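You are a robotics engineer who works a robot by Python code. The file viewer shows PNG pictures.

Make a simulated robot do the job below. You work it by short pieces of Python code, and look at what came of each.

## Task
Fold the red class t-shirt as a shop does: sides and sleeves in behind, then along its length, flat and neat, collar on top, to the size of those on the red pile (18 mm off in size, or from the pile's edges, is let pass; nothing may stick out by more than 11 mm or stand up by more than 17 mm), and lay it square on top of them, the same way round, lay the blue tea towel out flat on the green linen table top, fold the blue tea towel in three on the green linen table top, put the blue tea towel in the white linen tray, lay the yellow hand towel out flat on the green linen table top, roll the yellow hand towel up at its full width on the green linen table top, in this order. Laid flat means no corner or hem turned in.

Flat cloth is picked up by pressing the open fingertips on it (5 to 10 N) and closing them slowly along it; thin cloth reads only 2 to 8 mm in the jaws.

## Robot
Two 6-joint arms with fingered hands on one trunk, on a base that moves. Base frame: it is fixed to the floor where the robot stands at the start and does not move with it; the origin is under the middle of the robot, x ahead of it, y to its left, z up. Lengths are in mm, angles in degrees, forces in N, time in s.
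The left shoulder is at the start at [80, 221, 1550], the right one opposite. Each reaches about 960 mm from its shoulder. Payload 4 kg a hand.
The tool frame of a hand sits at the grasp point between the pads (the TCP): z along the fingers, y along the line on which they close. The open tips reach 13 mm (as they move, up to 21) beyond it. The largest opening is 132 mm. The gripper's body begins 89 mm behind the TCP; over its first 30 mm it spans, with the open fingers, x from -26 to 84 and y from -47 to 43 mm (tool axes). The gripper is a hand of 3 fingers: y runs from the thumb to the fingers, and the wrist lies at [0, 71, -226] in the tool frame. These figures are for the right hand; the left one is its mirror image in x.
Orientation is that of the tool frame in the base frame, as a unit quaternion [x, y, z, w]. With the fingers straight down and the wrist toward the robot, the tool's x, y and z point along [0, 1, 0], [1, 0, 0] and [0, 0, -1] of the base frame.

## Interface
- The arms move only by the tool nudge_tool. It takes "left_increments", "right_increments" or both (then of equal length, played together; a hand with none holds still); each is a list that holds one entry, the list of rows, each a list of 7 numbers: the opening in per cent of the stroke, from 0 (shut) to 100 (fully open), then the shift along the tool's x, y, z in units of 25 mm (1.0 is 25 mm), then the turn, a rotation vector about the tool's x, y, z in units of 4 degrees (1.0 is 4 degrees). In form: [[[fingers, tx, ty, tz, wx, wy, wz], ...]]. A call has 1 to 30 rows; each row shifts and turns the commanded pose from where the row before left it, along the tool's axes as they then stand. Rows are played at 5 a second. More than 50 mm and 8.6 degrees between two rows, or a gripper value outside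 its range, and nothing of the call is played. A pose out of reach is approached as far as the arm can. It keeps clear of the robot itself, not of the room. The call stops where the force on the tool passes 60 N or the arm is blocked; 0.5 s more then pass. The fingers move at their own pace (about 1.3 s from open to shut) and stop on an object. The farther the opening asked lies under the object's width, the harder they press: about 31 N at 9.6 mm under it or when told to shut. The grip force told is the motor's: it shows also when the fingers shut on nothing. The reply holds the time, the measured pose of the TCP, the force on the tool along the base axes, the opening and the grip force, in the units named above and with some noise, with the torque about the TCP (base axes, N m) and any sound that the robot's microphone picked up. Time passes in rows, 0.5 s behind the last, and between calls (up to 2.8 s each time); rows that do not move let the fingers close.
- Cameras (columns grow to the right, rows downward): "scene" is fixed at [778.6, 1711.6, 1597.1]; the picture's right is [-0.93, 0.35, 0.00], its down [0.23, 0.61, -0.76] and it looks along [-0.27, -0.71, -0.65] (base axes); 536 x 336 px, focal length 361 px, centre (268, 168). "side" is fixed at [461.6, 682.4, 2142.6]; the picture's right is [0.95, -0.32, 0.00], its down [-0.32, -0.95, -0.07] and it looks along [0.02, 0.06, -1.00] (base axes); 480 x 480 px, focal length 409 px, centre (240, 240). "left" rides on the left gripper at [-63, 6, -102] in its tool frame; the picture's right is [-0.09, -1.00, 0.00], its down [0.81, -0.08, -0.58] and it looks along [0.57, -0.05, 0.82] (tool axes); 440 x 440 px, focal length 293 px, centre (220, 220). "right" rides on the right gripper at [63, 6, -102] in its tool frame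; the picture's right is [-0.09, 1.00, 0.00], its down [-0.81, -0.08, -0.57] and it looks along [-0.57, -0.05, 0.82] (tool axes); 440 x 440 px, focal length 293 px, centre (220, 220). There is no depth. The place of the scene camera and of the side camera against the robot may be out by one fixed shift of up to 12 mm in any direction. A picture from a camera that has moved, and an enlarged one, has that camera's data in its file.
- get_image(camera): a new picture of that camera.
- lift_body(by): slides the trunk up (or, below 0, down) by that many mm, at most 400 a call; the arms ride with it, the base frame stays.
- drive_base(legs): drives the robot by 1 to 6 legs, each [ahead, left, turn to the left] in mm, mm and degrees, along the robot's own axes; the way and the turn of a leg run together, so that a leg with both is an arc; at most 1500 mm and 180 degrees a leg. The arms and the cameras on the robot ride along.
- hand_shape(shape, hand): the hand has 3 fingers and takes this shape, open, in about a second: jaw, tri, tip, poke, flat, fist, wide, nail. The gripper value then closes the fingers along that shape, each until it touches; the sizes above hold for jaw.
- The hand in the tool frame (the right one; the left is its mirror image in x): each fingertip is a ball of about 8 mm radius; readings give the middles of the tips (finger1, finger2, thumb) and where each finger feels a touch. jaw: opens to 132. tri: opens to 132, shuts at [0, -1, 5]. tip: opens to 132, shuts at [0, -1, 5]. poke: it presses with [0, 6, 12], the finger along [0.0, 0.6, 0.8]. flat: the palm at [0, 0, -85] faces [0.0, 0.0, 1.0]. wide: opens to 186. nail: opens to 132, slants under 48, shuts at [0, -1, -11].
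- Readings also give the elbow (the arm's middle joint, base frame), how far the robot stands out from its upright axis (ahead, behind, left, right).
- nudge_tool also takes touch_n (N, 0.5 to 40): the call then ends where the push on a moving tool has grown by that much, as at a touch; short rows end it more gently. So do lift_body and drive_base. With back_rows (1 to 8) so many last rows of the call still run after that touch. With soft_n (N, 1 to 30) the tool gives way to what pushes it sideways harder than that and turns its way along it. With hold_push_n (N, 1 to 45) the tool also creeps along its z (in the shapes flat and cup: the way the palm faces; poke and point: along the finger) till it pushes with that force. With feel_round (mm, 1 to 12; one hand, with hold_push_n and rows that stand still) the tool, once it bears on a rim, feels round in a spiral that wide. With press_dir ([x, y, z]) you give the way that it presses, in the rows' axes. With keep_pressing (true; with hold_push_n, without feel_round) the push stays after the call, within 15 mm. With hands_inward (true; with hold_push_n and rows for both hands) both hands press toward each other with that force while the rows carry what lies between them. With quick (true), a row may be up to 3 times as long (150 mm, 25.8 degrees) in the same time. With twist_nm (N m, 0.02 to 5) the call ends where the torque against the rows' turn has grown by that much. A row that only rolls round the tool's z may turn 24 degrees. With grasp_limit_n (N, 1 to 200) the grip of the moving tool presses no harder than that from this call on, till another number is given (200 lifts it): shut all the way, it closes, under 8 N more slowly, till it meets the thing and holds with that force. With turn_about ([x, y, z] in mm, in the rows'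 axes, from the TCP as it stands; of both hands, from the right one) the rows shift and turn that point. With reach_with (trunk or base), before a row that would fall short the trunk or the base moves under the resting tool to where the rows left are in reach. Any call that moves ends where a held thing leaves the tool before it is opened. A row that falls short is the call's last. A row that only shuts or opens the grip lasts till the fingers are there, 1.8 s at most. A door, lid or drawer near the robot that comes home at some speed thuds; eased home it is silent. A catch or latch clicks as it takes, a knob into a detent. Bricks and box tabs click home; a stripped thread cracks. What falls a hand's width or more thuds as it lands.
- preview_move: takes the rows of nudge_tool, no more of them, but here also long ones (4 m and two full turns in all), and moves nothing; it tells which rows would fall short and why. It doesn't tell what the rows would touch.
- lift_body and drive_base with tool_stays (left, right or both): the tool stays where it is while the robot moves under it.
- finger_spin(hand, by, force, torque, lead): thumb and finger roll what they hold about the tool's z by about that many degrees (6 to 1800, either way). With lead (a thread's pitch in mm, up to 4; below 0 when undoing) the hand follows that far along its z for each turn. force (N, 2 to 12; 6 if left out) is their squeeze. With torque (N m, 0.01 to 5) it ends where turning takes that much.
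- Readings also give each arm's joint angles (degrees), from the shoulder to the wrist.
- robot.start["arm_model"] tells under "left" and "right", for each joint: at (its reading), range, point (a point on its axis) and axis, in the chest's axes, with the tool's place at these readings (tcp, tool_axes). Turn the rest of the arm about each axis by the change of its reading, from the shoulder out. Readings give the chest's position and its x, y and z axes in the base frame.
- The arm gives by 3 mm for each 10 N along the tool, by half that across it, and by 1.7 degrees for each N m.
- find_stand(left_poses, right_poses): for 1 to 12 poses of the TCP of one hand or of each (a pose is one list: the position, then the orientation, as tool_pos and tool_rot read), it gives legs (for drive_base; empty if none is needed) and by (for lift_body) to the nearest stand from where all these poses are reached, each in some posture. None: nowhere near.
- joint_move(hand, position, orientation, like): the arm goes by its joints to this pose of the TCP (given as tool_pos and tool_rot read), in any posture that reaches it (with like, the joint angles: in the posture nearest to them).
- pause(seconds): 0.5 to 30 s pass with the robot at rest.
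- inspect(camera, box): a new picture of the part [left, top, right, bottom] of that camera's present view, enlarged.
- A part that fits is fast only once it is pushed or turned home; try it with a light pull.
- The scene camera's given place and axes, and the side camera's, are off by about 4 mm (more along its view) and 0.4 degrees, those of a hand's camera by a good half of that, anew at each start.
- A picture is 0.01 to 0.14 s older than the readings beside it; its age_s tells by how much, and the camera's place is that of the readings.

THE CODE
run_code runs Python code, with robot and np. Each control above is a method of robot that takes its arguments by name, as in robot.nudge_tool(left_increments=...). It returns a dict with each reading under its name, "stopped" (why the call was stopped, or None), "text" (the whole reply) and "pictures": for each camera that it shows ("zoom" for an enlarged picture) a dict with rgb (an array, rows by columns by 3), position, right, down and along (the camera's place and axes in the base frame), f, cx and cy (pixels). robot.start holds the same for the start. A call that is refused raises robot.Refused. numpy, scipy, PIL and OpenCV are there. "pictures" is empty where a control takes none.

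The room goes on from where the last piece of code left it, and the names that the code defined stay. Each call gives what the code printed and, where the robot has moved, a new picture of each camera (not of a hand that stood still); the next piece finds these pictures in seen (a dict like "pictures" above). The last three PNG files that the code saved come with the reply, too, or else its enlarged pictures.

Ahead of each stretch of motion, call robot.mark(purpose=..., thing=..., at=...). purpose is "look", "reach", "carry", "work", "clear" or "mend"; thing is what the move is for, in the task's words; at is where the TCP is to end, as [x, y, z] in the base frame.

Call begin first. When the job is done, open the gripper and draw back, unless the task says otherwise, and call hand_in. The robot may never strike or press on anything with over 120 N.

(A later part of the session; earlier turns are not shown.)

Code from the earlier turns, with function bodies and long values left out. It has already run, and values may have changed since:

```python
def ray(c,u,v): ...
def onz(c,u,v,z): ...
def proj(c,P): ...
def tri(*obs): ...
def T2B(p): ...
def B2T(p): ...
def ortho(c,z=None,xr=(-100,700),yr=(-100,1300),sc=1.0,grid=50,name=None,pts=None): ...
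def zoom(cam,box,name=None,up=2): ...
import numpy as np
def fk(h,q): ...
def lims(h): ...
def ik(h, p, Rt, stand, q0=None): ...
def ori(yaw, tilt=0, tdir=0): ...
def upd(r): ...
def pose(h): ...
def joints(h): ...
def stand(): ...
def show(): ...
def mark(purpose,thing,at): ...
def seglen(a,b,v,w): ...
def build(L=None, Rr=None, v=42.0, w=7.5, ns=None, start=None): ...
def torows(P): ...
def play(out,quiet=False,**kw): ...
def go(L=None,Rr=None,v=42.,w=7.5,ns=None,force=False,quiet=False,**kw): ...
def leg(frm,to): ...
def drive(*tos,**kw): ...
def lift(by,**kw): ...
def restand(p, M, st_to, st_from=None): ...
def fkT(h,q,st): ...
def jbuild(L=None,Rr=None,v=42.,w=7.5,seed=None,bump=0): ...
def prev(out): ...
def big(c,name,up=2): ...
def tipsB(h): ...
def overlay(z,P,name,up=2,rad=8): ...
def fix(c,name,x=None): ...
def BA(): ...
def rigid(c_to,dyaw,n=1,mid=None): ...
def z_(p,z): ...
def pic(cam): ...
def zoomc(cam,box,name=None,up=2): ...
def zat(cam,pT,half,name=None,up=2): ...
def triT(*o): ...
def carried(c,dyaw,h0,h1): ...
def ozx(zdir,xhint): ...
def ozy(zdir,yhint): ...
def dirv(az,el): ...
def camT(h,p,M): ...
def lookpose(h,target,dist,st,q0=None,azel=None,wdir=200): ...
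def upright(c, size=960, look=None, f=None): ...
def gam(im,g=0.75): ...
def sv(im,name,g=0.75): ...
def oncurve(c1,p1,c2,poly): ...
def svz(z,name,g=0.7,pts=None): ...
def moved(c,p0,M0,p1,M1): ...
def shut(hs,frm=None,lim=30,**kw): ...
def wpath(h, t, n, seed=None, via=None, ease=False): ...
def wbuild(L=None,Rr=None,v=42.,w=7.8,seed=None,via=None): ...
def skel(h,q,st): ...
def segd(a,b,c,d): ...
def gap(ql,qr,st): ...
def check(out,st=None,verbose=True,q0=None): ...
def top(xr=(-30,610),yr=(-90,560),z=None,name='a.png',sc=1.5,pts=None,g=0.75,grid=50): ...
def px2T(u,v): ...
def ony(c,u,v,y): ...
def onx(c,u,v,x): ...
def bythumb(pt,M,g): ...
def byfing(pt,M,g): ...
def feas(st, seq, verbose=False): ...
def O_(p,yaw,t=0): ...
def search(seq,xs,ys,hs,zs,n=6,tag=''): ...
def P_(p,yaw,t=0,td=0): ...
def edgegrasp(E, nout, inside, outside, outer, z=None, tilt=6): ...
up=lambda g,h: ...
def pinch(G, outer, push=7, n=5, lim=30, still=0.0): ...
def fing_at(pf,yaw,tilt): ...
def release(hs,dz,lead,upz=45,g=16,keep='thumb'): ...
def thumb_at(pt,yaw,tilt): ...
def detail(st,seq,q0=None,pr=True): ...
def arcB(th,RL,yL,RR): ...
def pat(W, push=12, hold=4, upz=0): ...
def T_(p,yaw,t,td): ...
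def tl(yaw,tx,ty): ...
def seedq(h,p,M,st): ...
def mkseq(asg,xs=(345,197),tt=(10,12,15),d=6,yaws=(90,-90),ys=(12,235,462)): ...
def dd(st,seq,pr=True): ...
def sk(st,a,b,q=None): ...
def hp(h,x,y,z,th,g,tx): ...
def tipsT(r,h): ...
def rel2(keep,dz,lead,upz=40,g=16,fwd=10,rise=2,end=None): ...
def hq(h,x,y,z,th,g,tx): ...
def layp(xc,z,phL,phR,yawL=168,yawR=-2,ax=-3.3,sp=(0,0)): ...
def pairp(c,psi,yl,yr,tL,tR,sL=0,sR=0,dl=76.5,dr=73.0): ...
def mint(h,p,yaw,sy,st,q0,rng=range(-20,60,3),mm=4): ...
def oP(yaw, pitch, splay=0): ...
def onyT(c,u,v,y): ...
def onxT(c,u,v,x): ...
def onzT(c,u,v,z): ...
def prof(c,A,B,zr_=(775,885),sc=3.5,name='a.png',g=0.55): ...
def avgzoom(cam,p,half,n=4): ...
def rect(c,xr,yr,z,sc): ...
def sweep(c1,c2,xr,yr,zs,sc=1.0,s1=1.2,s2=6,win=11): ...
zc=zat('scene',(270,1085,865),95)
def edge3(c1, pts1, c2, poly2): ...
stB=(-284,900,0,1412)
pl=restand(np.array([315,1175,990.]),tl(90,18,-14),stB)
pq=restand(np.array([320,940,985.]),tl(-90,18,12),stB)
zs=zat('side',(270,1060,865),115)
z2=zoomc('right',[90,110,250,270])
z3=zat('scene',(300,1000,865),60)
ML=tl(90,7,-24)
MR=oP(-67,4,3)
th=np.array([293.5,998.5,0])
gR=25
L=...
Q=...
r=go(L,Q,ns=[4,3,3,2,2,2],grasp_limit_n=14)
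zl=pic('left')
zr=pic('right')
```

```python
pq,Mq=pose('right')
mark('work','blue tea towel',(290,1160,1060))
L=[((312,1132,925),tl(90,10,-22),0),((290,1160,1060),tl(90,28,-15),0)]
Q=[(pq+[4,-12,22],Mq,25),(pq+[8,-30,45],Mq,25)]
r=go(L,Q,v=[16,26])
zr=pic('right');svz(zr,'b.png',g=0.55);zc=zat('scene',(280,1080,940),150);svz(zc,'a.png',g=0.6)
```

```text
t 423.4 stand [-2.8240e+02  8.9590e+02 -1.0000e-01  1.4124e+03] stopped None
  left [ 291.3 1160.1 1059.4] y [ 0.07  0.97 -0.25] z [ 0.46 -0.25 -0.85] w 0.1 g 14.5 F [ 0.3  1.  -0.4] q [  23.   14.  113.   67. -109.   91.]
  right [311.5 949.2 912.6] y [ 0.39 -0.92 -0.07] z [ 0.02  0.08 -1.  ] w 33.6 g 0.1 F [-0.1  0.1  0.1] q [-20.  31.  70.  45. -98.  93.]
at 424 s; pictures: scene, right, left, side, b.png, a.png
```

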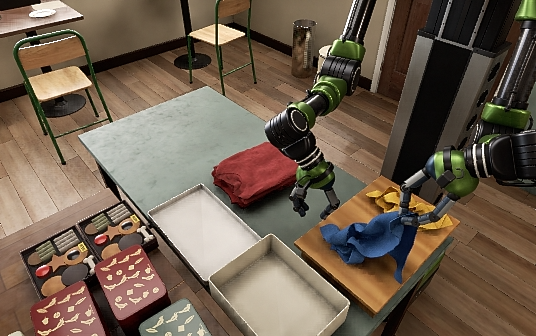

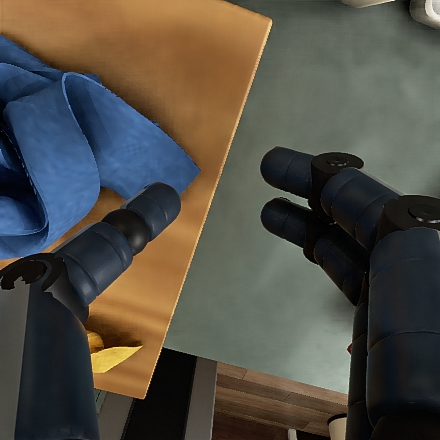

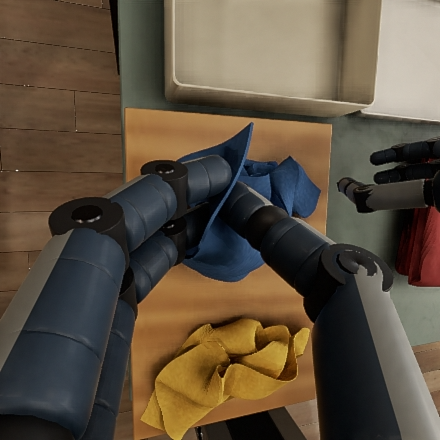

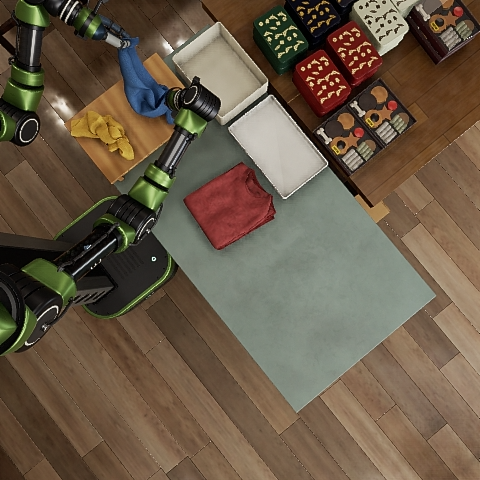

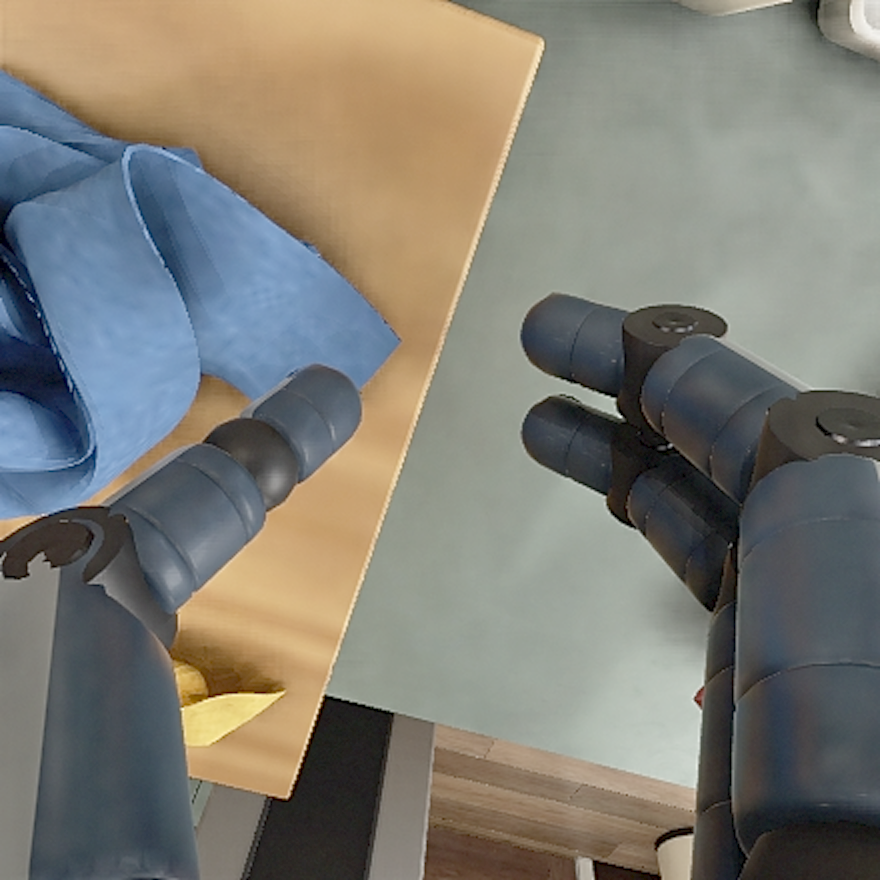

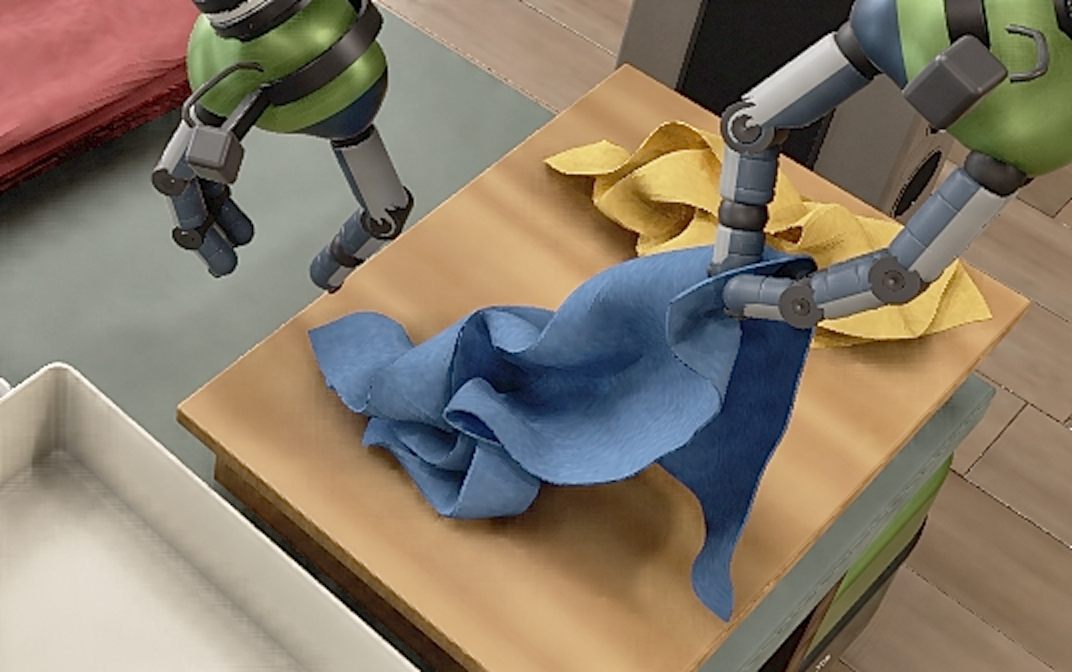

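```python
show()
svz(900,'a.png',g=50)
zat('scene',(290,1120,950),130)
```

```text
t 423.4 stand [-2.8240e+02  8.9590e+02 -1.0000e-01  1.4124e+03] stopped None
  left [ 291.3 1160.1 1059.4] y [ 0.07  0.97 -0.25] z [ 0.46 -0.25 -0.85] w 0.1 g 14.5 F [ 0.3  1.  -0.4] q [  23.   14.  113.   67. -109.   91.]
  right [311.5 949.2 912.6] y [ 0.39 -0.92 -0.07] z [ 0.02  0.08 -1.  ] w 33.6 g 0.1 F [-0.1  0.1  0.1] q [-20.  31.  70.  45. -98.  93.]
Traceback (most recent call last):
  File "code171", line 2, in <module>
    svz(900,'a.png',g=50)
    ~~~^^^^^^^^^^^^^^^^^^
  File "code37", line 5, in svz
    im=gam(cv2.resize(z['rgb'],None,fx=2,fy=2,interpolation=cv2.INTER_CUBIC),g)
                      ~^^^^^^^
TypeError: 'int' object is not subscriptable
at 424 s; pictures: none, as the robot has not moved
```

```python
import inspect as _i
zs=zat('scene',(290,1120,950),110,name='a.png')
zd=zat('side',(250,1090,900),80,name='b.png')
r_=pic('right'); svz(r_,'c.png')
print(type(zs), zs.keys() if hasattr(zs,'keys') else None)
```

```text
<class 'dict'> dict_keys(['position', 'right', 'down', 'along', 'f', 'cx', 'cy', 'age_s', 'rgb'])
at 425 s; pictures: a.png, b.png, c.png
```

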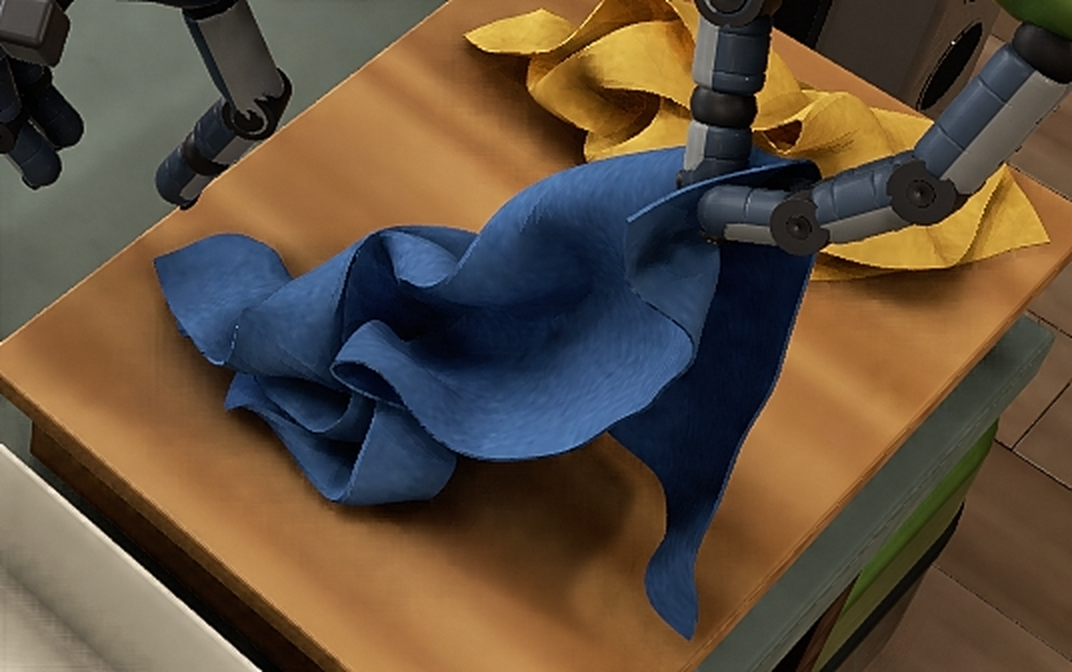

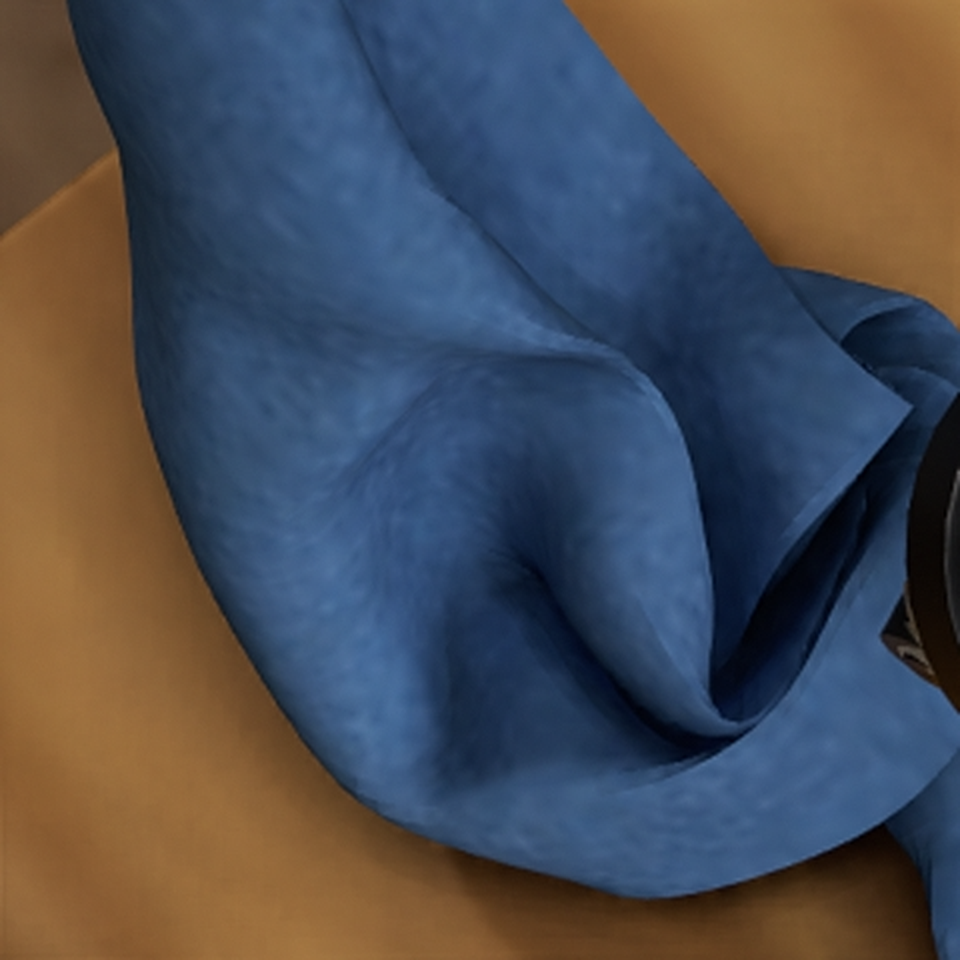

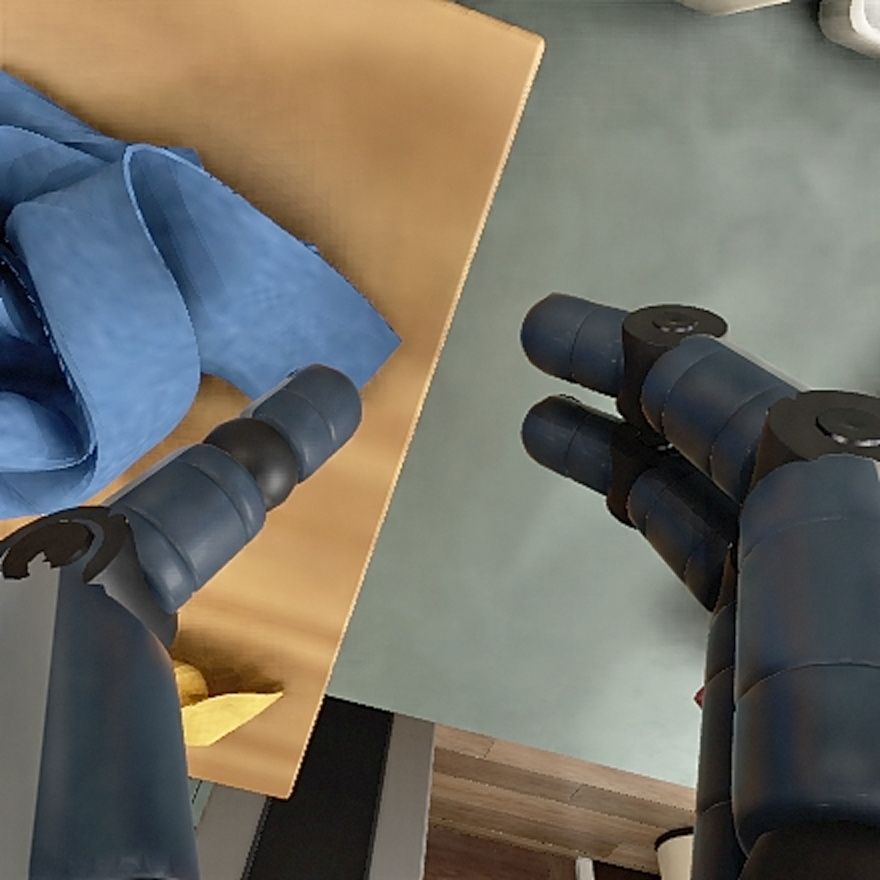

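```python
zd=zat('side',(270,1110,930),170,name='a.png')
l_=pic('left'); svz(l_,'b.png')
s_=pic('scene'); svz(s_,'c.png')
```

```text
at 425 s; pictures: a.png, b.png, c.png
```

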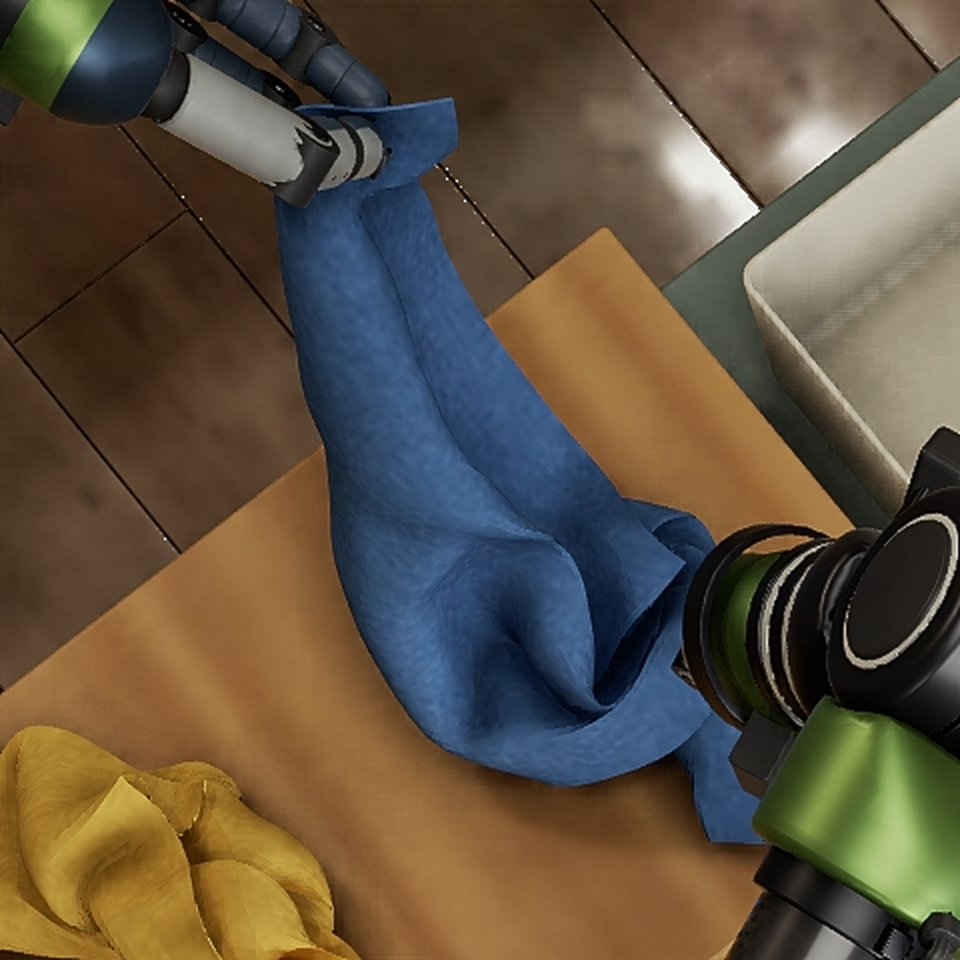

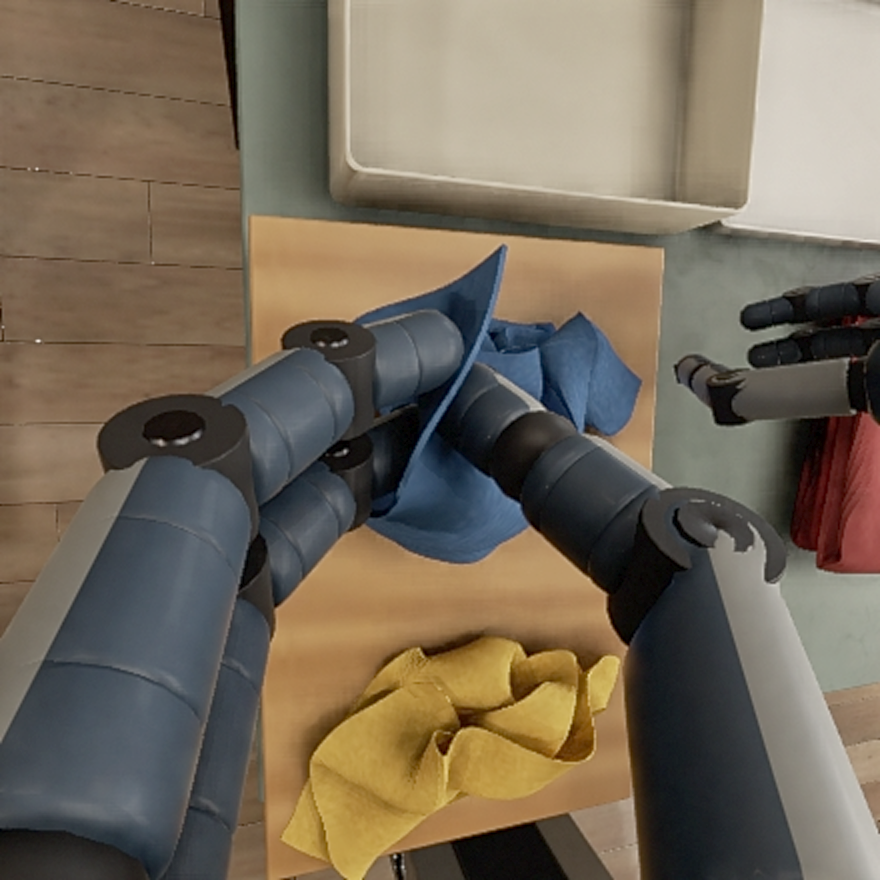

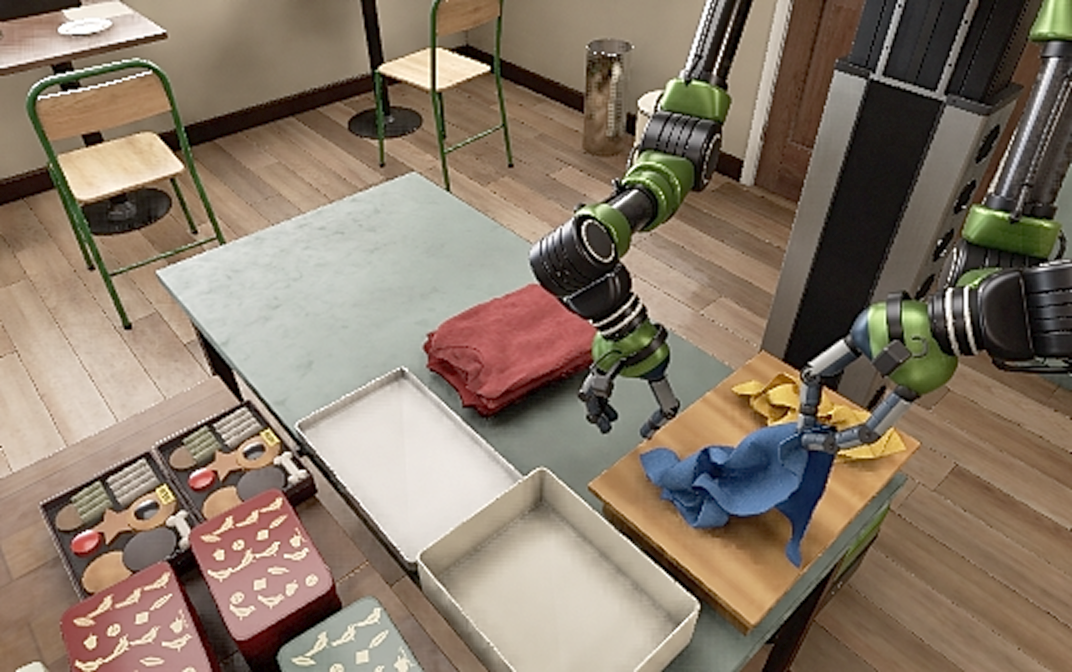

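```python
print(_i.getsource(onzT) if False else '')
for z in [852,870,900,930,960,990]:
    print(z, onzT(zs,690,638,z))
print('C1 tip', triT((zs,630,220),(zd,455,100)), triT((zs,630,220),(l_,503,245)))
print('loop', triT((zs,333,370),(zd,685,563)))
print('C2', triT((zs,155,258),(r_,402,341)))
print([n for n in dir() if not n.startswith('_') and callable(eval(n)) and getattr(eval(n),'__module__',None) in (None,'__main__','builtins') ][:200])
```

```text
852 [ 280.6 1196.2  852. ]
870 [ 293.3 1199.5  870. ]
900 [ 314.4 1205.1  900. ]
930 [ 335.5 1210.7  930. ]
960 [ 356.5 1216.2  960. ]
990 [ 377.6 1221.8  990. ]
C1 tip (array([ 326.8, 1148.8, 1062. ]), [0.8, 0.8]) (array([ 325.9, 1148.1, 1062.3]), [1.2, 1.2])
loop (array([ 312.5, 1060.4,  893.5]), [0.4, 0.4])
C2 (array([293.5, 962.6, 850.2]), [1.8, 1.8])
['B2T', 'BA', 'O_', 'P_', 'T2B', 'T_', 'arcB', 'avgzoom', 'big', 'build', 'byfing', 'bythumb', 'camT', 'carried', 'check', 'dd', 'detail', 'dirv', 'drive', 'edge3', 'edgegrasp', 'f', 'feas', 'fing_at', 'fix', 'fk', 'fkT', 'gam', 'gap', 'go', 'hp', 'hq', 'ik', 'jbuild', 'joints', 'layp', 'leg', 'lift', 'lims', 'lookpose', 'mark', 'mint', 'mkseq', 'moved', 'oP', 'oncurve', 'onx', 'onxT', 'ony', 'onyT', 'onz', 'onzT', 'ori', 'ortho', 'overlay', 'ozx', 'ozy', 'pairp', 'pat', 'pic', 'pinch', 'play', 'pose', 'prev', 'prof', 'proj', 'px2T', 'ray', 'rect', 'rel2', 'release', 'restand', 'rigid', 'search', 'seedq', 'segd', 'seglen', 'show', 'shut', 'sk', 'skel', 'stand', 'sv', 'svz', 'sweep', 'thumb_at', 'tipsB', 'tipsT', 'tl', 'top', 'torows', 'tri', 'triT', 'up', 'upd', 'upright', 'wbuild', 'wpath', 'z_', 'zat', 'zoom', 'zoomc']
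at 425 s; pictures: none, as the robot has not moved
```

```python
cands=[onzT(zs,690,638,z) for z in [852,870,900,930,960]]
def pj(c,p):
    pb=T2B(np.array(p,float)); d=pb-np.array(c['position']); 
    return np.array([c['cx']+c['f']*d@np.array(c['right'])/(d@np.array(c['along'])), c['cy']+c['f']*d@np.array(c['down'])/(d@np.array(c['along']))])*2
for p in cands: print(p.round(), pj(zd,p).round(), pj(l_,p).round(), pj(r_,p).round())
print(pj(zd,(326.8,1148.8,1062)))
z2=zat('scene',(290,1190,900),60,name='a.png')
```

```text
[ 281. 1196.  852.] [417. 389.] [258. 401.] [-422.  128.]
[ 293. 1200.  870.] [426. 339.] [251. 378.] [-561.   73.]
[ 314. 1205.  900.] [441. 252.] [235. 332.] [-925.  -71.]
[ 336. 1211.  930.] [457. 161.] [215. 272.] [-1696.  -375.]
[ 356. 1216.  960.] [473.  67.] [188. 191.] [-4385. -1436.]
[452.1022213   99.27814668]
at 425 s; pictures: a.png
```

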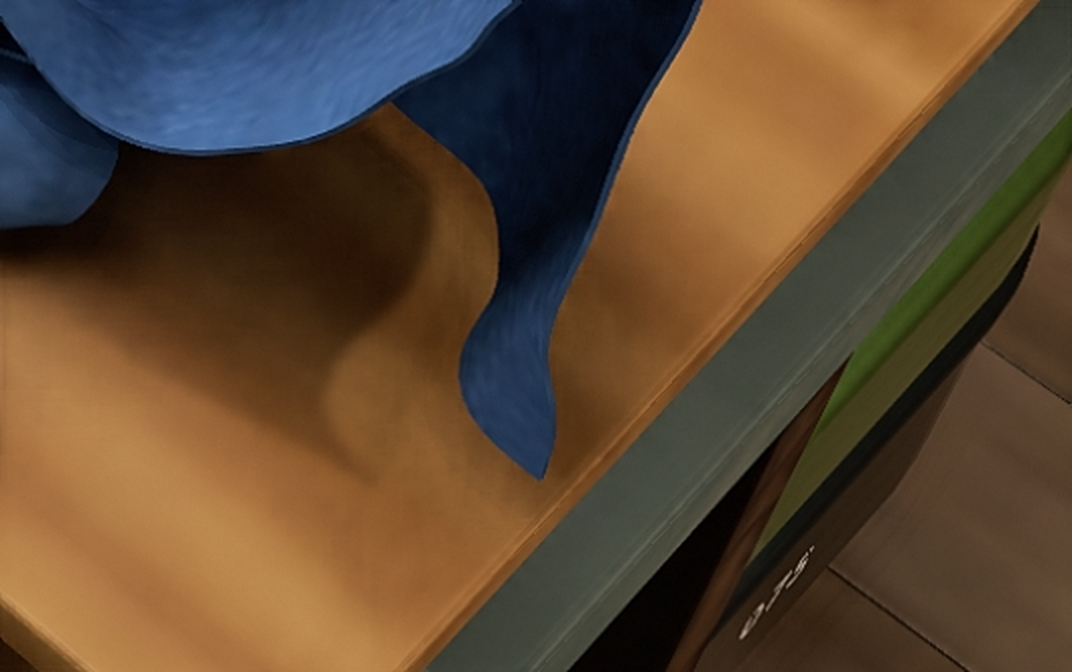

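```python
print('edgeA top',triT((zs,812,165),(l_,392,505)))
print(lims if not callable(lims) else (lims('left'),lims('right')))
def t1(h,p,M,st,q0=None):
    r=ik(h,np.array(p,float),M,st,q0)
    return r
print(joints('right'))
st=(-282,896,0,1552)
r=t1('right',(150,1040,1090),tl(-90,70,0),st,joints('right')); print(r)
print(tl(-90,70,0).round(2)); print(ori(-90,70,0).round(2)); print(ori(-70,70,20).round(2))
print(sk(st,((280,1080,1290),tl(110,40,-10)),((150,1040,1090),ori(-70,70,20))))
```

```text
edgeA top (array([ 274.2, 1172.3, 1067.4]), [1.7, 1.7])
(array([[-107.,  107.],
       [ -66.,  124.],
       [   2.,  147.],
       [-164.,  164.],
       [-115.,  115.],
       [-172.,  172.]]), array([[-107.,  107.],
       [ -66.,  124.],
       [   2.,  147.],
       [-164.,  164.],
       [-115.,  115.],
       [-172.,  172.]]))
[-19.7  30.9  69.7  44.6 -97.7  92.7]
(array([-65.2429871 ,  -8.3065417 , 103.11151522, -48.59447367,
       -30.75729715, 154.09367688]), np.float64(0.0), np.float64(17.906323117525687))
[[ 0.34  0.    0.94]
 [ 0.   -1.    0.  ]
 [ 0.94  0.   -0.34]]
[[ 0.34  0.    0.94]
 [ 0.   -1.    0.  ]
 [ 0.94  0.   -0.34]]
[[ 0.32  0.34  0.88]
 [ 0.12 -0.94  0.32]
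 [ 0.94  0.   -0.34]]
([('l', 0, 13, [12, 8, 134, 55, -89, 112]), ('r', 0, 39, [-53, -14, 108, 25, -21, 78])], (102, 0, 2), {'left': array([ 11.74506488,   7.68995673, 134.34698983,  54.7953956 ,
       -88.97970923, 112.39818334]), 'right': array([-52.7555754 , -14.34744953, 108.49418339,  24.52900775,
       -21.43672158,  77.90889746])})
at 425 s; pictures: none, as the robot has not moved
```

```python
for cz in (1250,1400,1550):
  print('chest',cz)
  for yaw in (0,20,45,135,160,180):
    row=[]
    for tx in (0,15,30):
      s=''
      for x in (350,450,550,650,750):
        q0=np.array([20,30,70,45,-98,90.])
        best=None
        for q0 in ([10,30,70,20,-90,yaw],[10,30,70,0,-90,yaw-10],[-10,30,70,-30,-90,yaw],[30,30,70,45,-90,yaw]):
            q,e,m=ik('left',np.array([x,130,795.]),tl(yaw,tx,0),(0,0,0,cz),np.array(q0,float))
            if e<1.5 and (best is None or m>best): best=m
        s+=' %3s'%('-' if best is None else int(best))
      row.append(s)
    print(' yaw',yaw,' | '.join(row))
```

```text
chest 1250
 yaw 0    -   -   -   -   - |    -   -   -   -   6 |    -   -   -   -   4
 yaw 20    -   -   -   -   - |    -   -   -   -   5 |    -   -   -   -   6
 yaw 45    -   -   -   -   - |    -   -   -   -   9 |    5   0   1   5  14
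 yaw 135    7  21  26  29  35 |    3  15  30  35  40 |    5  14  26  43  50
 yaw 160    -   -   1   4   7 |    -   0   3   6   9 |    -   -   4   9  13
 yaw 180    -   -   -   -   - |    -   -   -   -   - |    -   -   -   -   -
chest 1400
 yaw 0    -   -   -   -   - |    -   -   -   9   - |   11   8  10  16   -
 yaw 20    -   -   -   -   - |    0   -   1  11   - |   18  13  14  19  10
 yaw 45    -   -   1   -   - |   10   8  10  17   - |   28  23  23  27  26
 yaw 135   29  34  37  41   - |   28  38  46  50  43 |   27  39  51  67  52
 yaw 160    -   1   5   8  16 |    -   0   6  11  18 |    -   -   8  19  38
 yaw 180    -   -   -   -   - |    -   -   -   -   - |   29   -   -   -   -
chest 1550
 yaw 0    6  12   -   -   - |   19  20  28   -   - |   36  34  38   -   -
 yaw 20   10  14   -   -   - |   23  23  32   -   - |   41  38  41   -   -
 yaw 45   18  21   -   -   - |   32  31  37   -   - |   45  46  47   -   -
 yaw 135   47  51  50   -   - |   41  55  57  16   - |   30  51  55  22   -
 yaw 160    -   7  13   -   - |    -   3  24  25   - |   39  18   -   -   -
 yaw 180    -   -   -   -   - |    -   -   -  24   - |   41  44  35  10   -
at 425 s; pictures: none, as the robot has not moved
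```

```python
mark('carry','blue tea towel',(300,1090,1290))
lift(140)
show()
L=[((300,1090,1290),tl(108,40,-10),0)]
Rr=[((250,940,1075),ori(-72,25,15),40),((140,1010,1095),ori(-72,68,18),55)]
out=build(L,Rr); check(out)
```

```text
t 427.5 stand [-2.8240e+02  8.9590e+02 -1.0000e-01  1.5526e+03] stopped None
  left [ 292.3 1159.8 1199.6] y [ 0.07  0.97 -0.25] z [ 0.46 -0.25 -0.85] w 0.1 g 14.7 F [-0.8 -0.2  0. ] q [  23.   14.  113.   67. -109.   90.]
  right [ 310.4  949.4 1052.2] y [ 0.39 -0.92 -0.07] z [ 0.02  0.08 -1.  ] w 33.6 g 0.1 F [ 0.1 -0.6 -0.2] q [-20.  31.  70.  45. -98.  93.]
t 427.5 stand [-2.8240e+02  8.9590e+02 -1.0000e-01  1.5526e+03] stopped None
  left [ 292.3 1159.8 1199.6] y [ 0.07  0.97 -0.25] z [ 0.46 -0.25 -0.85] w 0.1 g 14.7 F [-0.8 -0.2  0. ] q [  23.   14.  113.   67. -109.   90.]
  right [ 310.4  949.4 1052.2] y [ 0.39 -0.92 -0.07] z [ 0.02  0.08 -1.  ] w 33.6 g 0.1 F [ 0.1 -0.6 -0.2] q [-20.  31.  70.  45. -98.  93.]
left rows 10 err (0, 0) margin (6, 0, [24.0, 15.0, 112.0, 67.0, -109.0, 90.0]) jump 5 qend [ 13.  11. 130.  56. -90. 110.]
right rows 10 err (0, 0) margin (18, 0, [-20.0, 31.0, 69.0, 45.0, -97.0, 93.0]) jump 12 qend [-52. -18. 114.  21. -24.  83.]
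gap (103, 0, 2, 10)
at 427 s; pictures: scene, right, left, side
```

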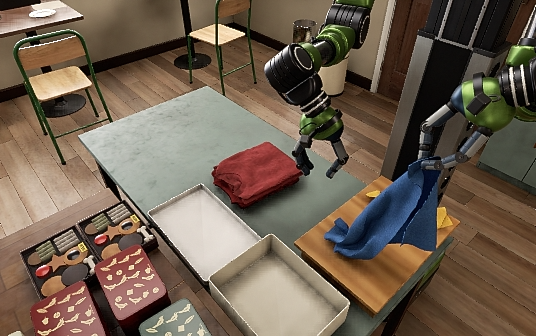

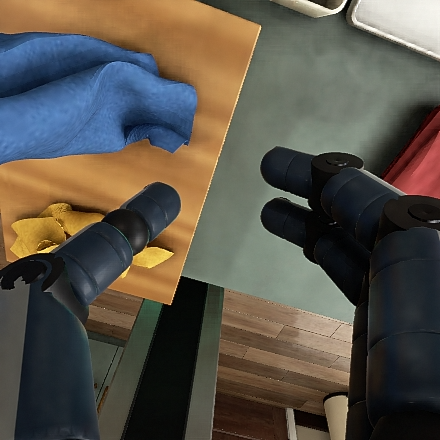

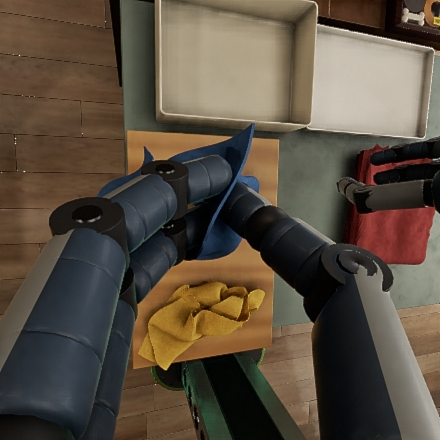

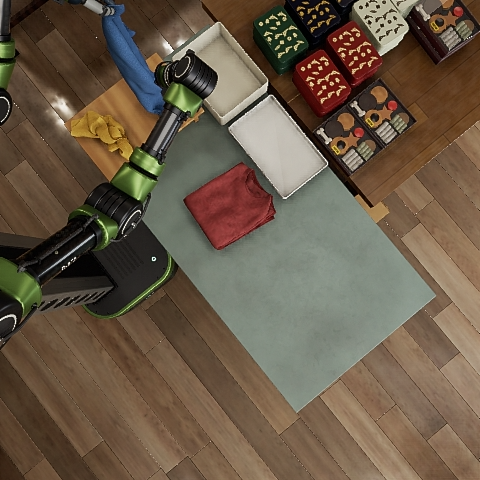

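```python
zs=zat('scene',(290,1120,1020),150,name='a.png')
l_=pic('left'); svz(l_,'b.png')
zd=zat('side',(280,1130,1030),170,name='c.png')
```

```text
at 430 s; pictures: a.png, b.png, c.png
```

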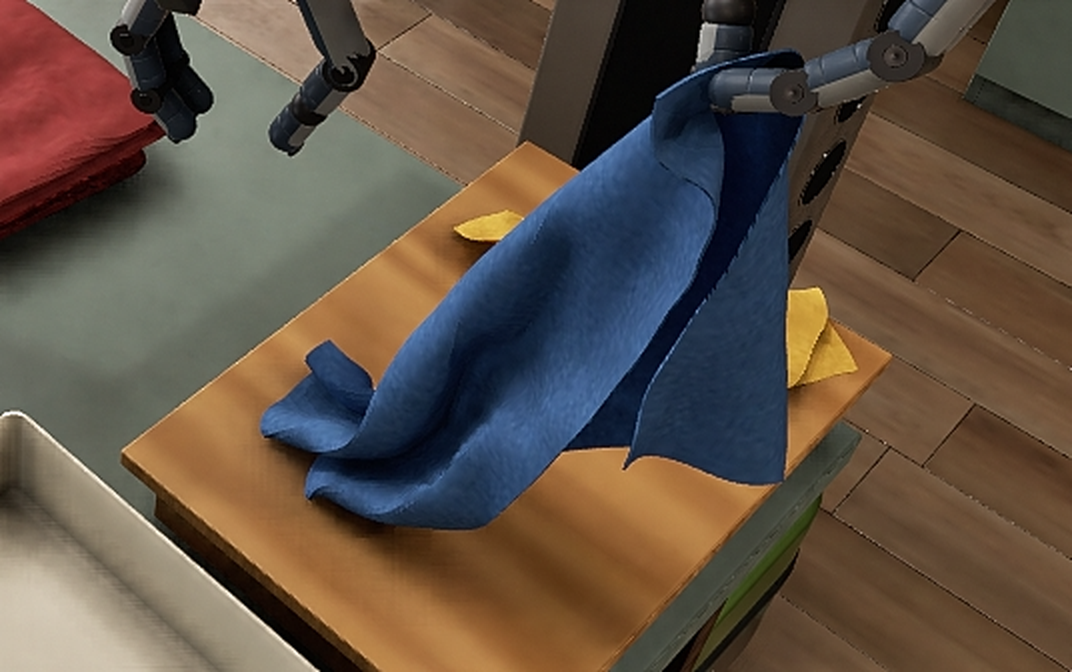

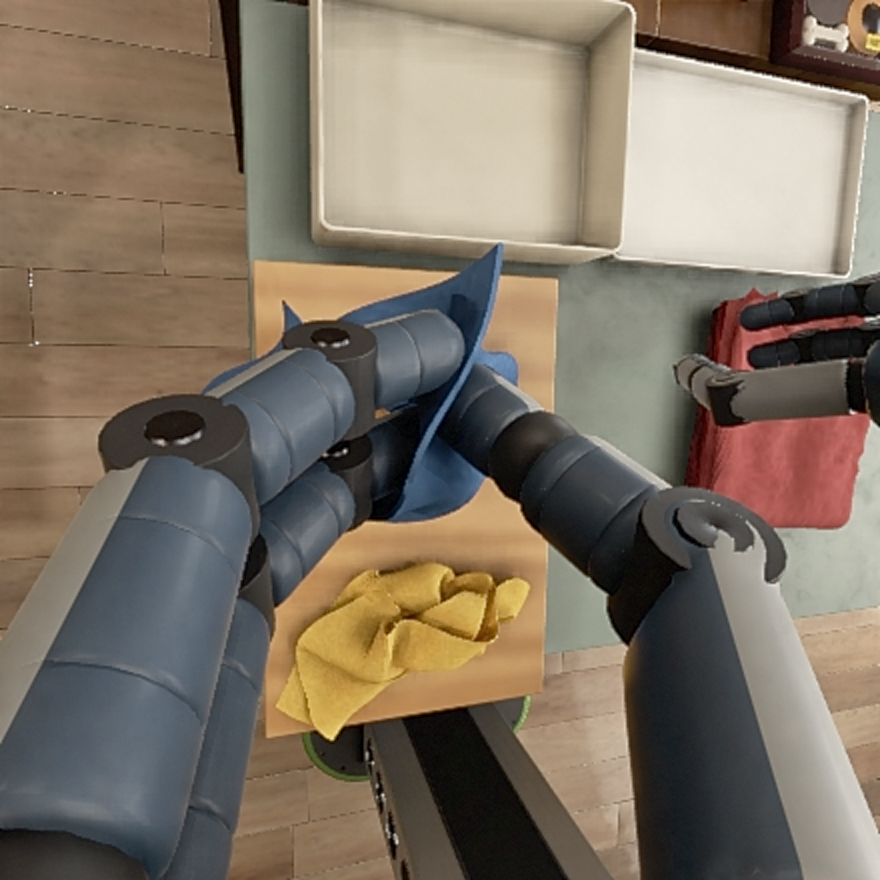

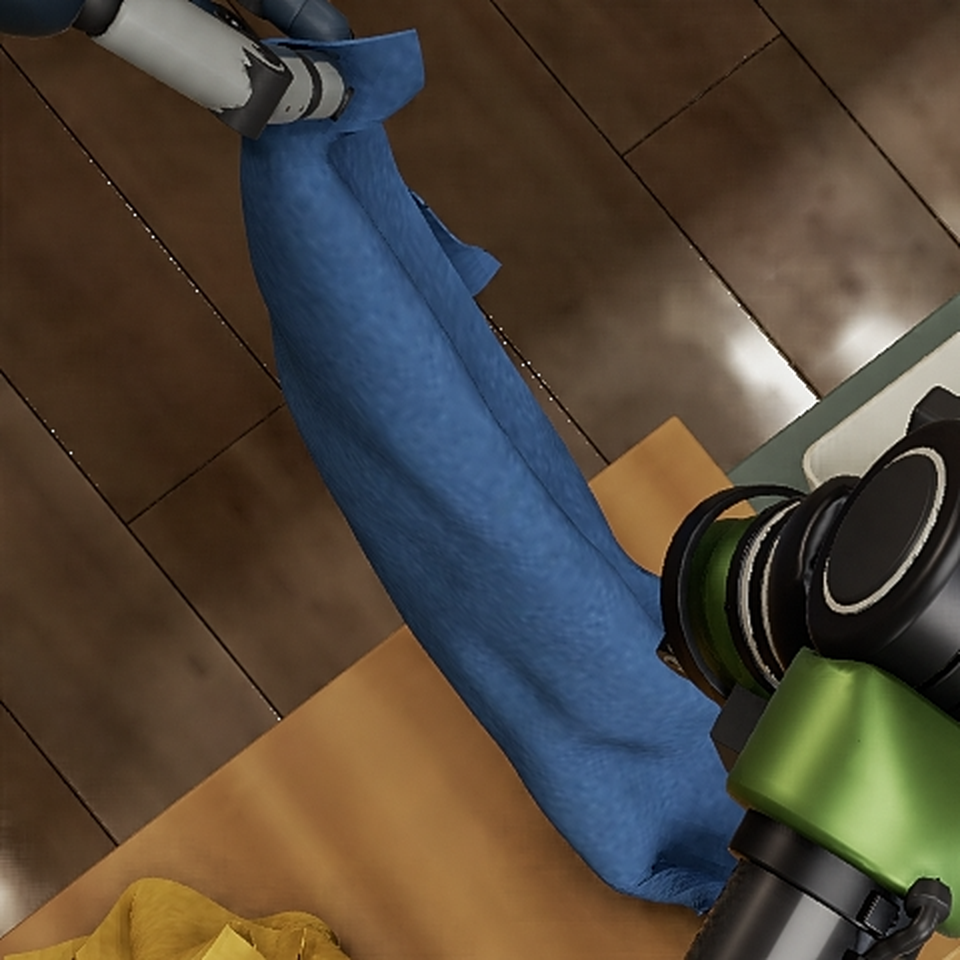

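```python
print('Ca',triT((zs,625,468),(zd,500,264),(l_,285,302)))
r_=pic('right')
z1=zat('scene',(325,1030,865),60,name='a.png')
z2=zoomc('right',(60,20,220,180),name='b.png')
z3=zat('side',(320,1030,865),70,name='c.png')
```

```text
Ca (array([ 330.2, 1186.1, 1028.9]), [1.6, 0.6, 2.0])
at 430 s; pictures: a.png, b.png, c.png
```

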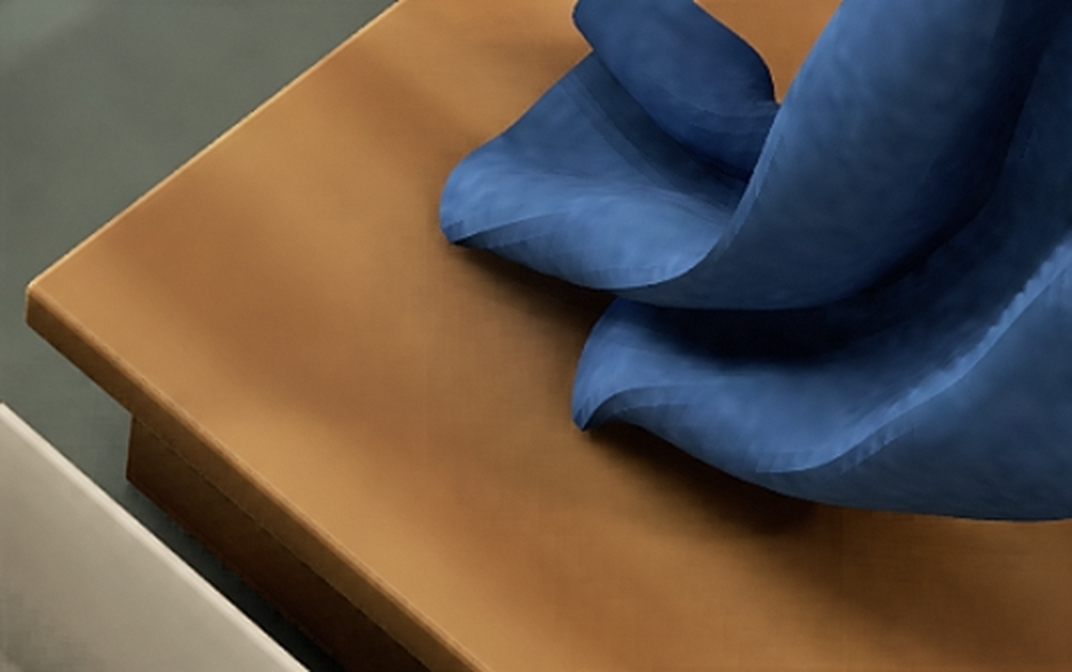

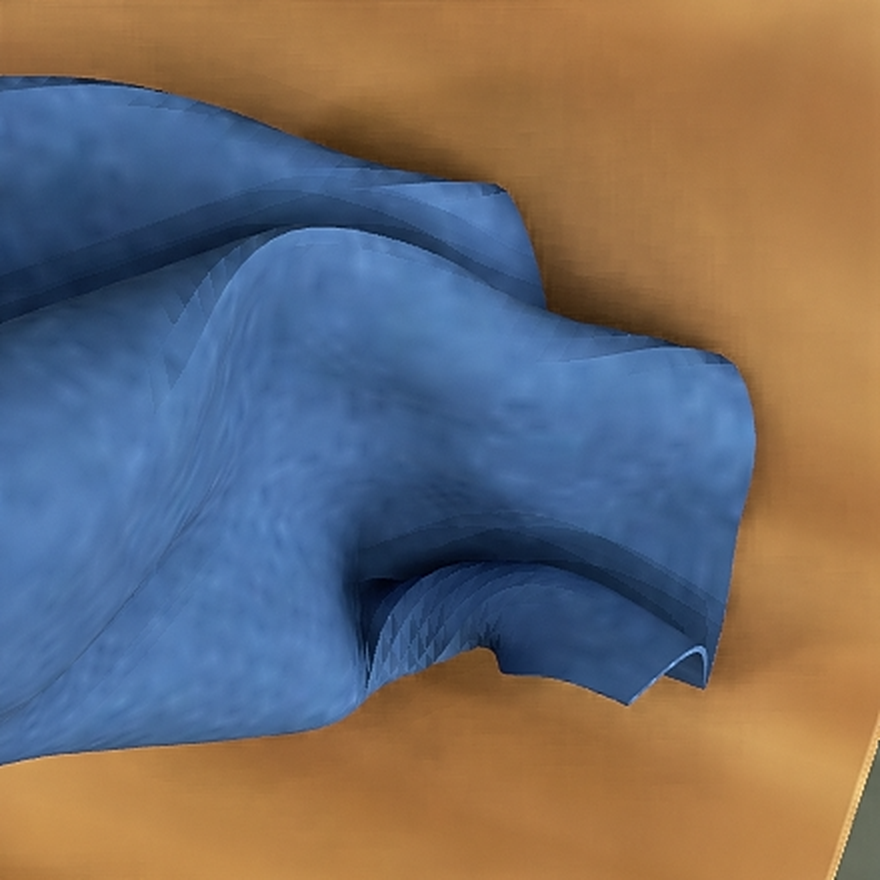

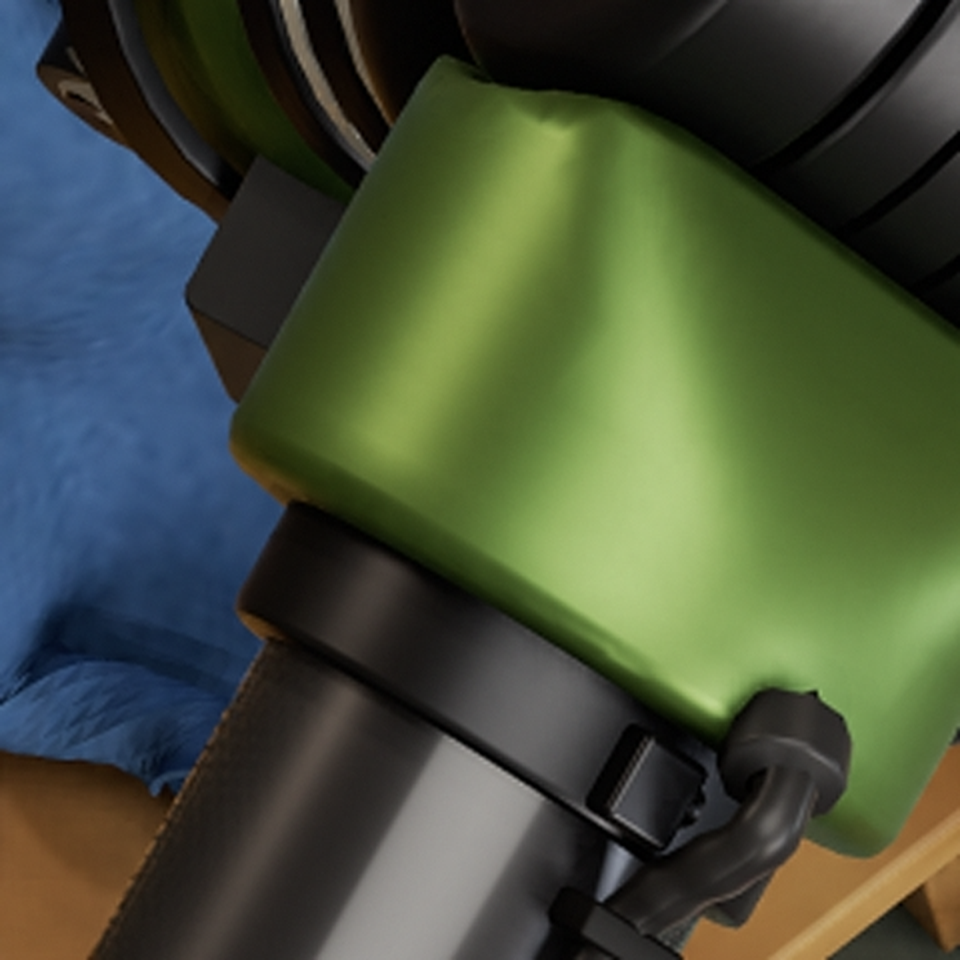

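```python
print('Cb',triT((z1,585,430),(z2,505,187)))
print('lobe2 tip',triT((z1,452,243),(z2,737,365)))
print('short edge'); 
print(edge3(z2,[(505,187),(520,215),(535,255),(545,300)],z1,[(585,430),(572,405),(578,360),(600,320),(620,297)]))
print('long edge')
print(edge3(z1,[(600,422),(630,425),(690,460),(760,490),(840,505),(940,517),(1060,519)],z2,[(505,187),(430,178),(350,158),(260,125),(170,95),(60,77),(0,75)]))
for p in [(585,430),(452,243)]: print(onzT(z1,*p,851))
for p in [(505,187),(737,365),(707,687)]: print(onzT(z2,*p,851))
z4=zoomc('right',(115,25,185,95),name='a.png')
z5=zat('scene',(340,1035,860),30,name='b.png')
```

```text
Cb (array([ 325.6, 1039.4,  848.5]), [2.6, 2.6])
lobe2 tip (array([310.9, 994.7, 847. ]), [2.7, 2.7])
short edge
[(array([ 326.9, 1037.5,  854.7]), [2.0, 2.0]), (array([ 323.1, 1035.4,  849.2]), [1.7, 1.7]), (array([ 317.3, 1033. ,  841.4]), [0.8, 0.8]), (array([ 311.3, 1029.5,  840.6]), [0.0, 0.0])]
long edge
[(array([ 326.9, 1045.6,  859.3]), [0.0, 0.0]), (array([ 326.7, 1051.6,  864.5]), [0.0, 0.0]), (array([ 326.6, 1064.5,  867.6]), [0.0, 0.0]), (array([ 327.6, 1079.3,  875.3]), [0.0, 0.0]), (array([ 326.2, 1093.6,  884.9]), [0.1, 0.1]), (array([ 320.5, 1105.4,  886.3]), [3.8, 3.8]), (array([ 312.2, 1114.1,  881.8]), [12.9, 12.9])]
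[ 324.8 1041.7  851. ]
[311.2 998.  851. ]
[ 328.  1037.1  851. ]
[313.7 992.5 851. ]
[255.9 983.2 851. ]
at 430 s; pictures: a.png, b.png
```

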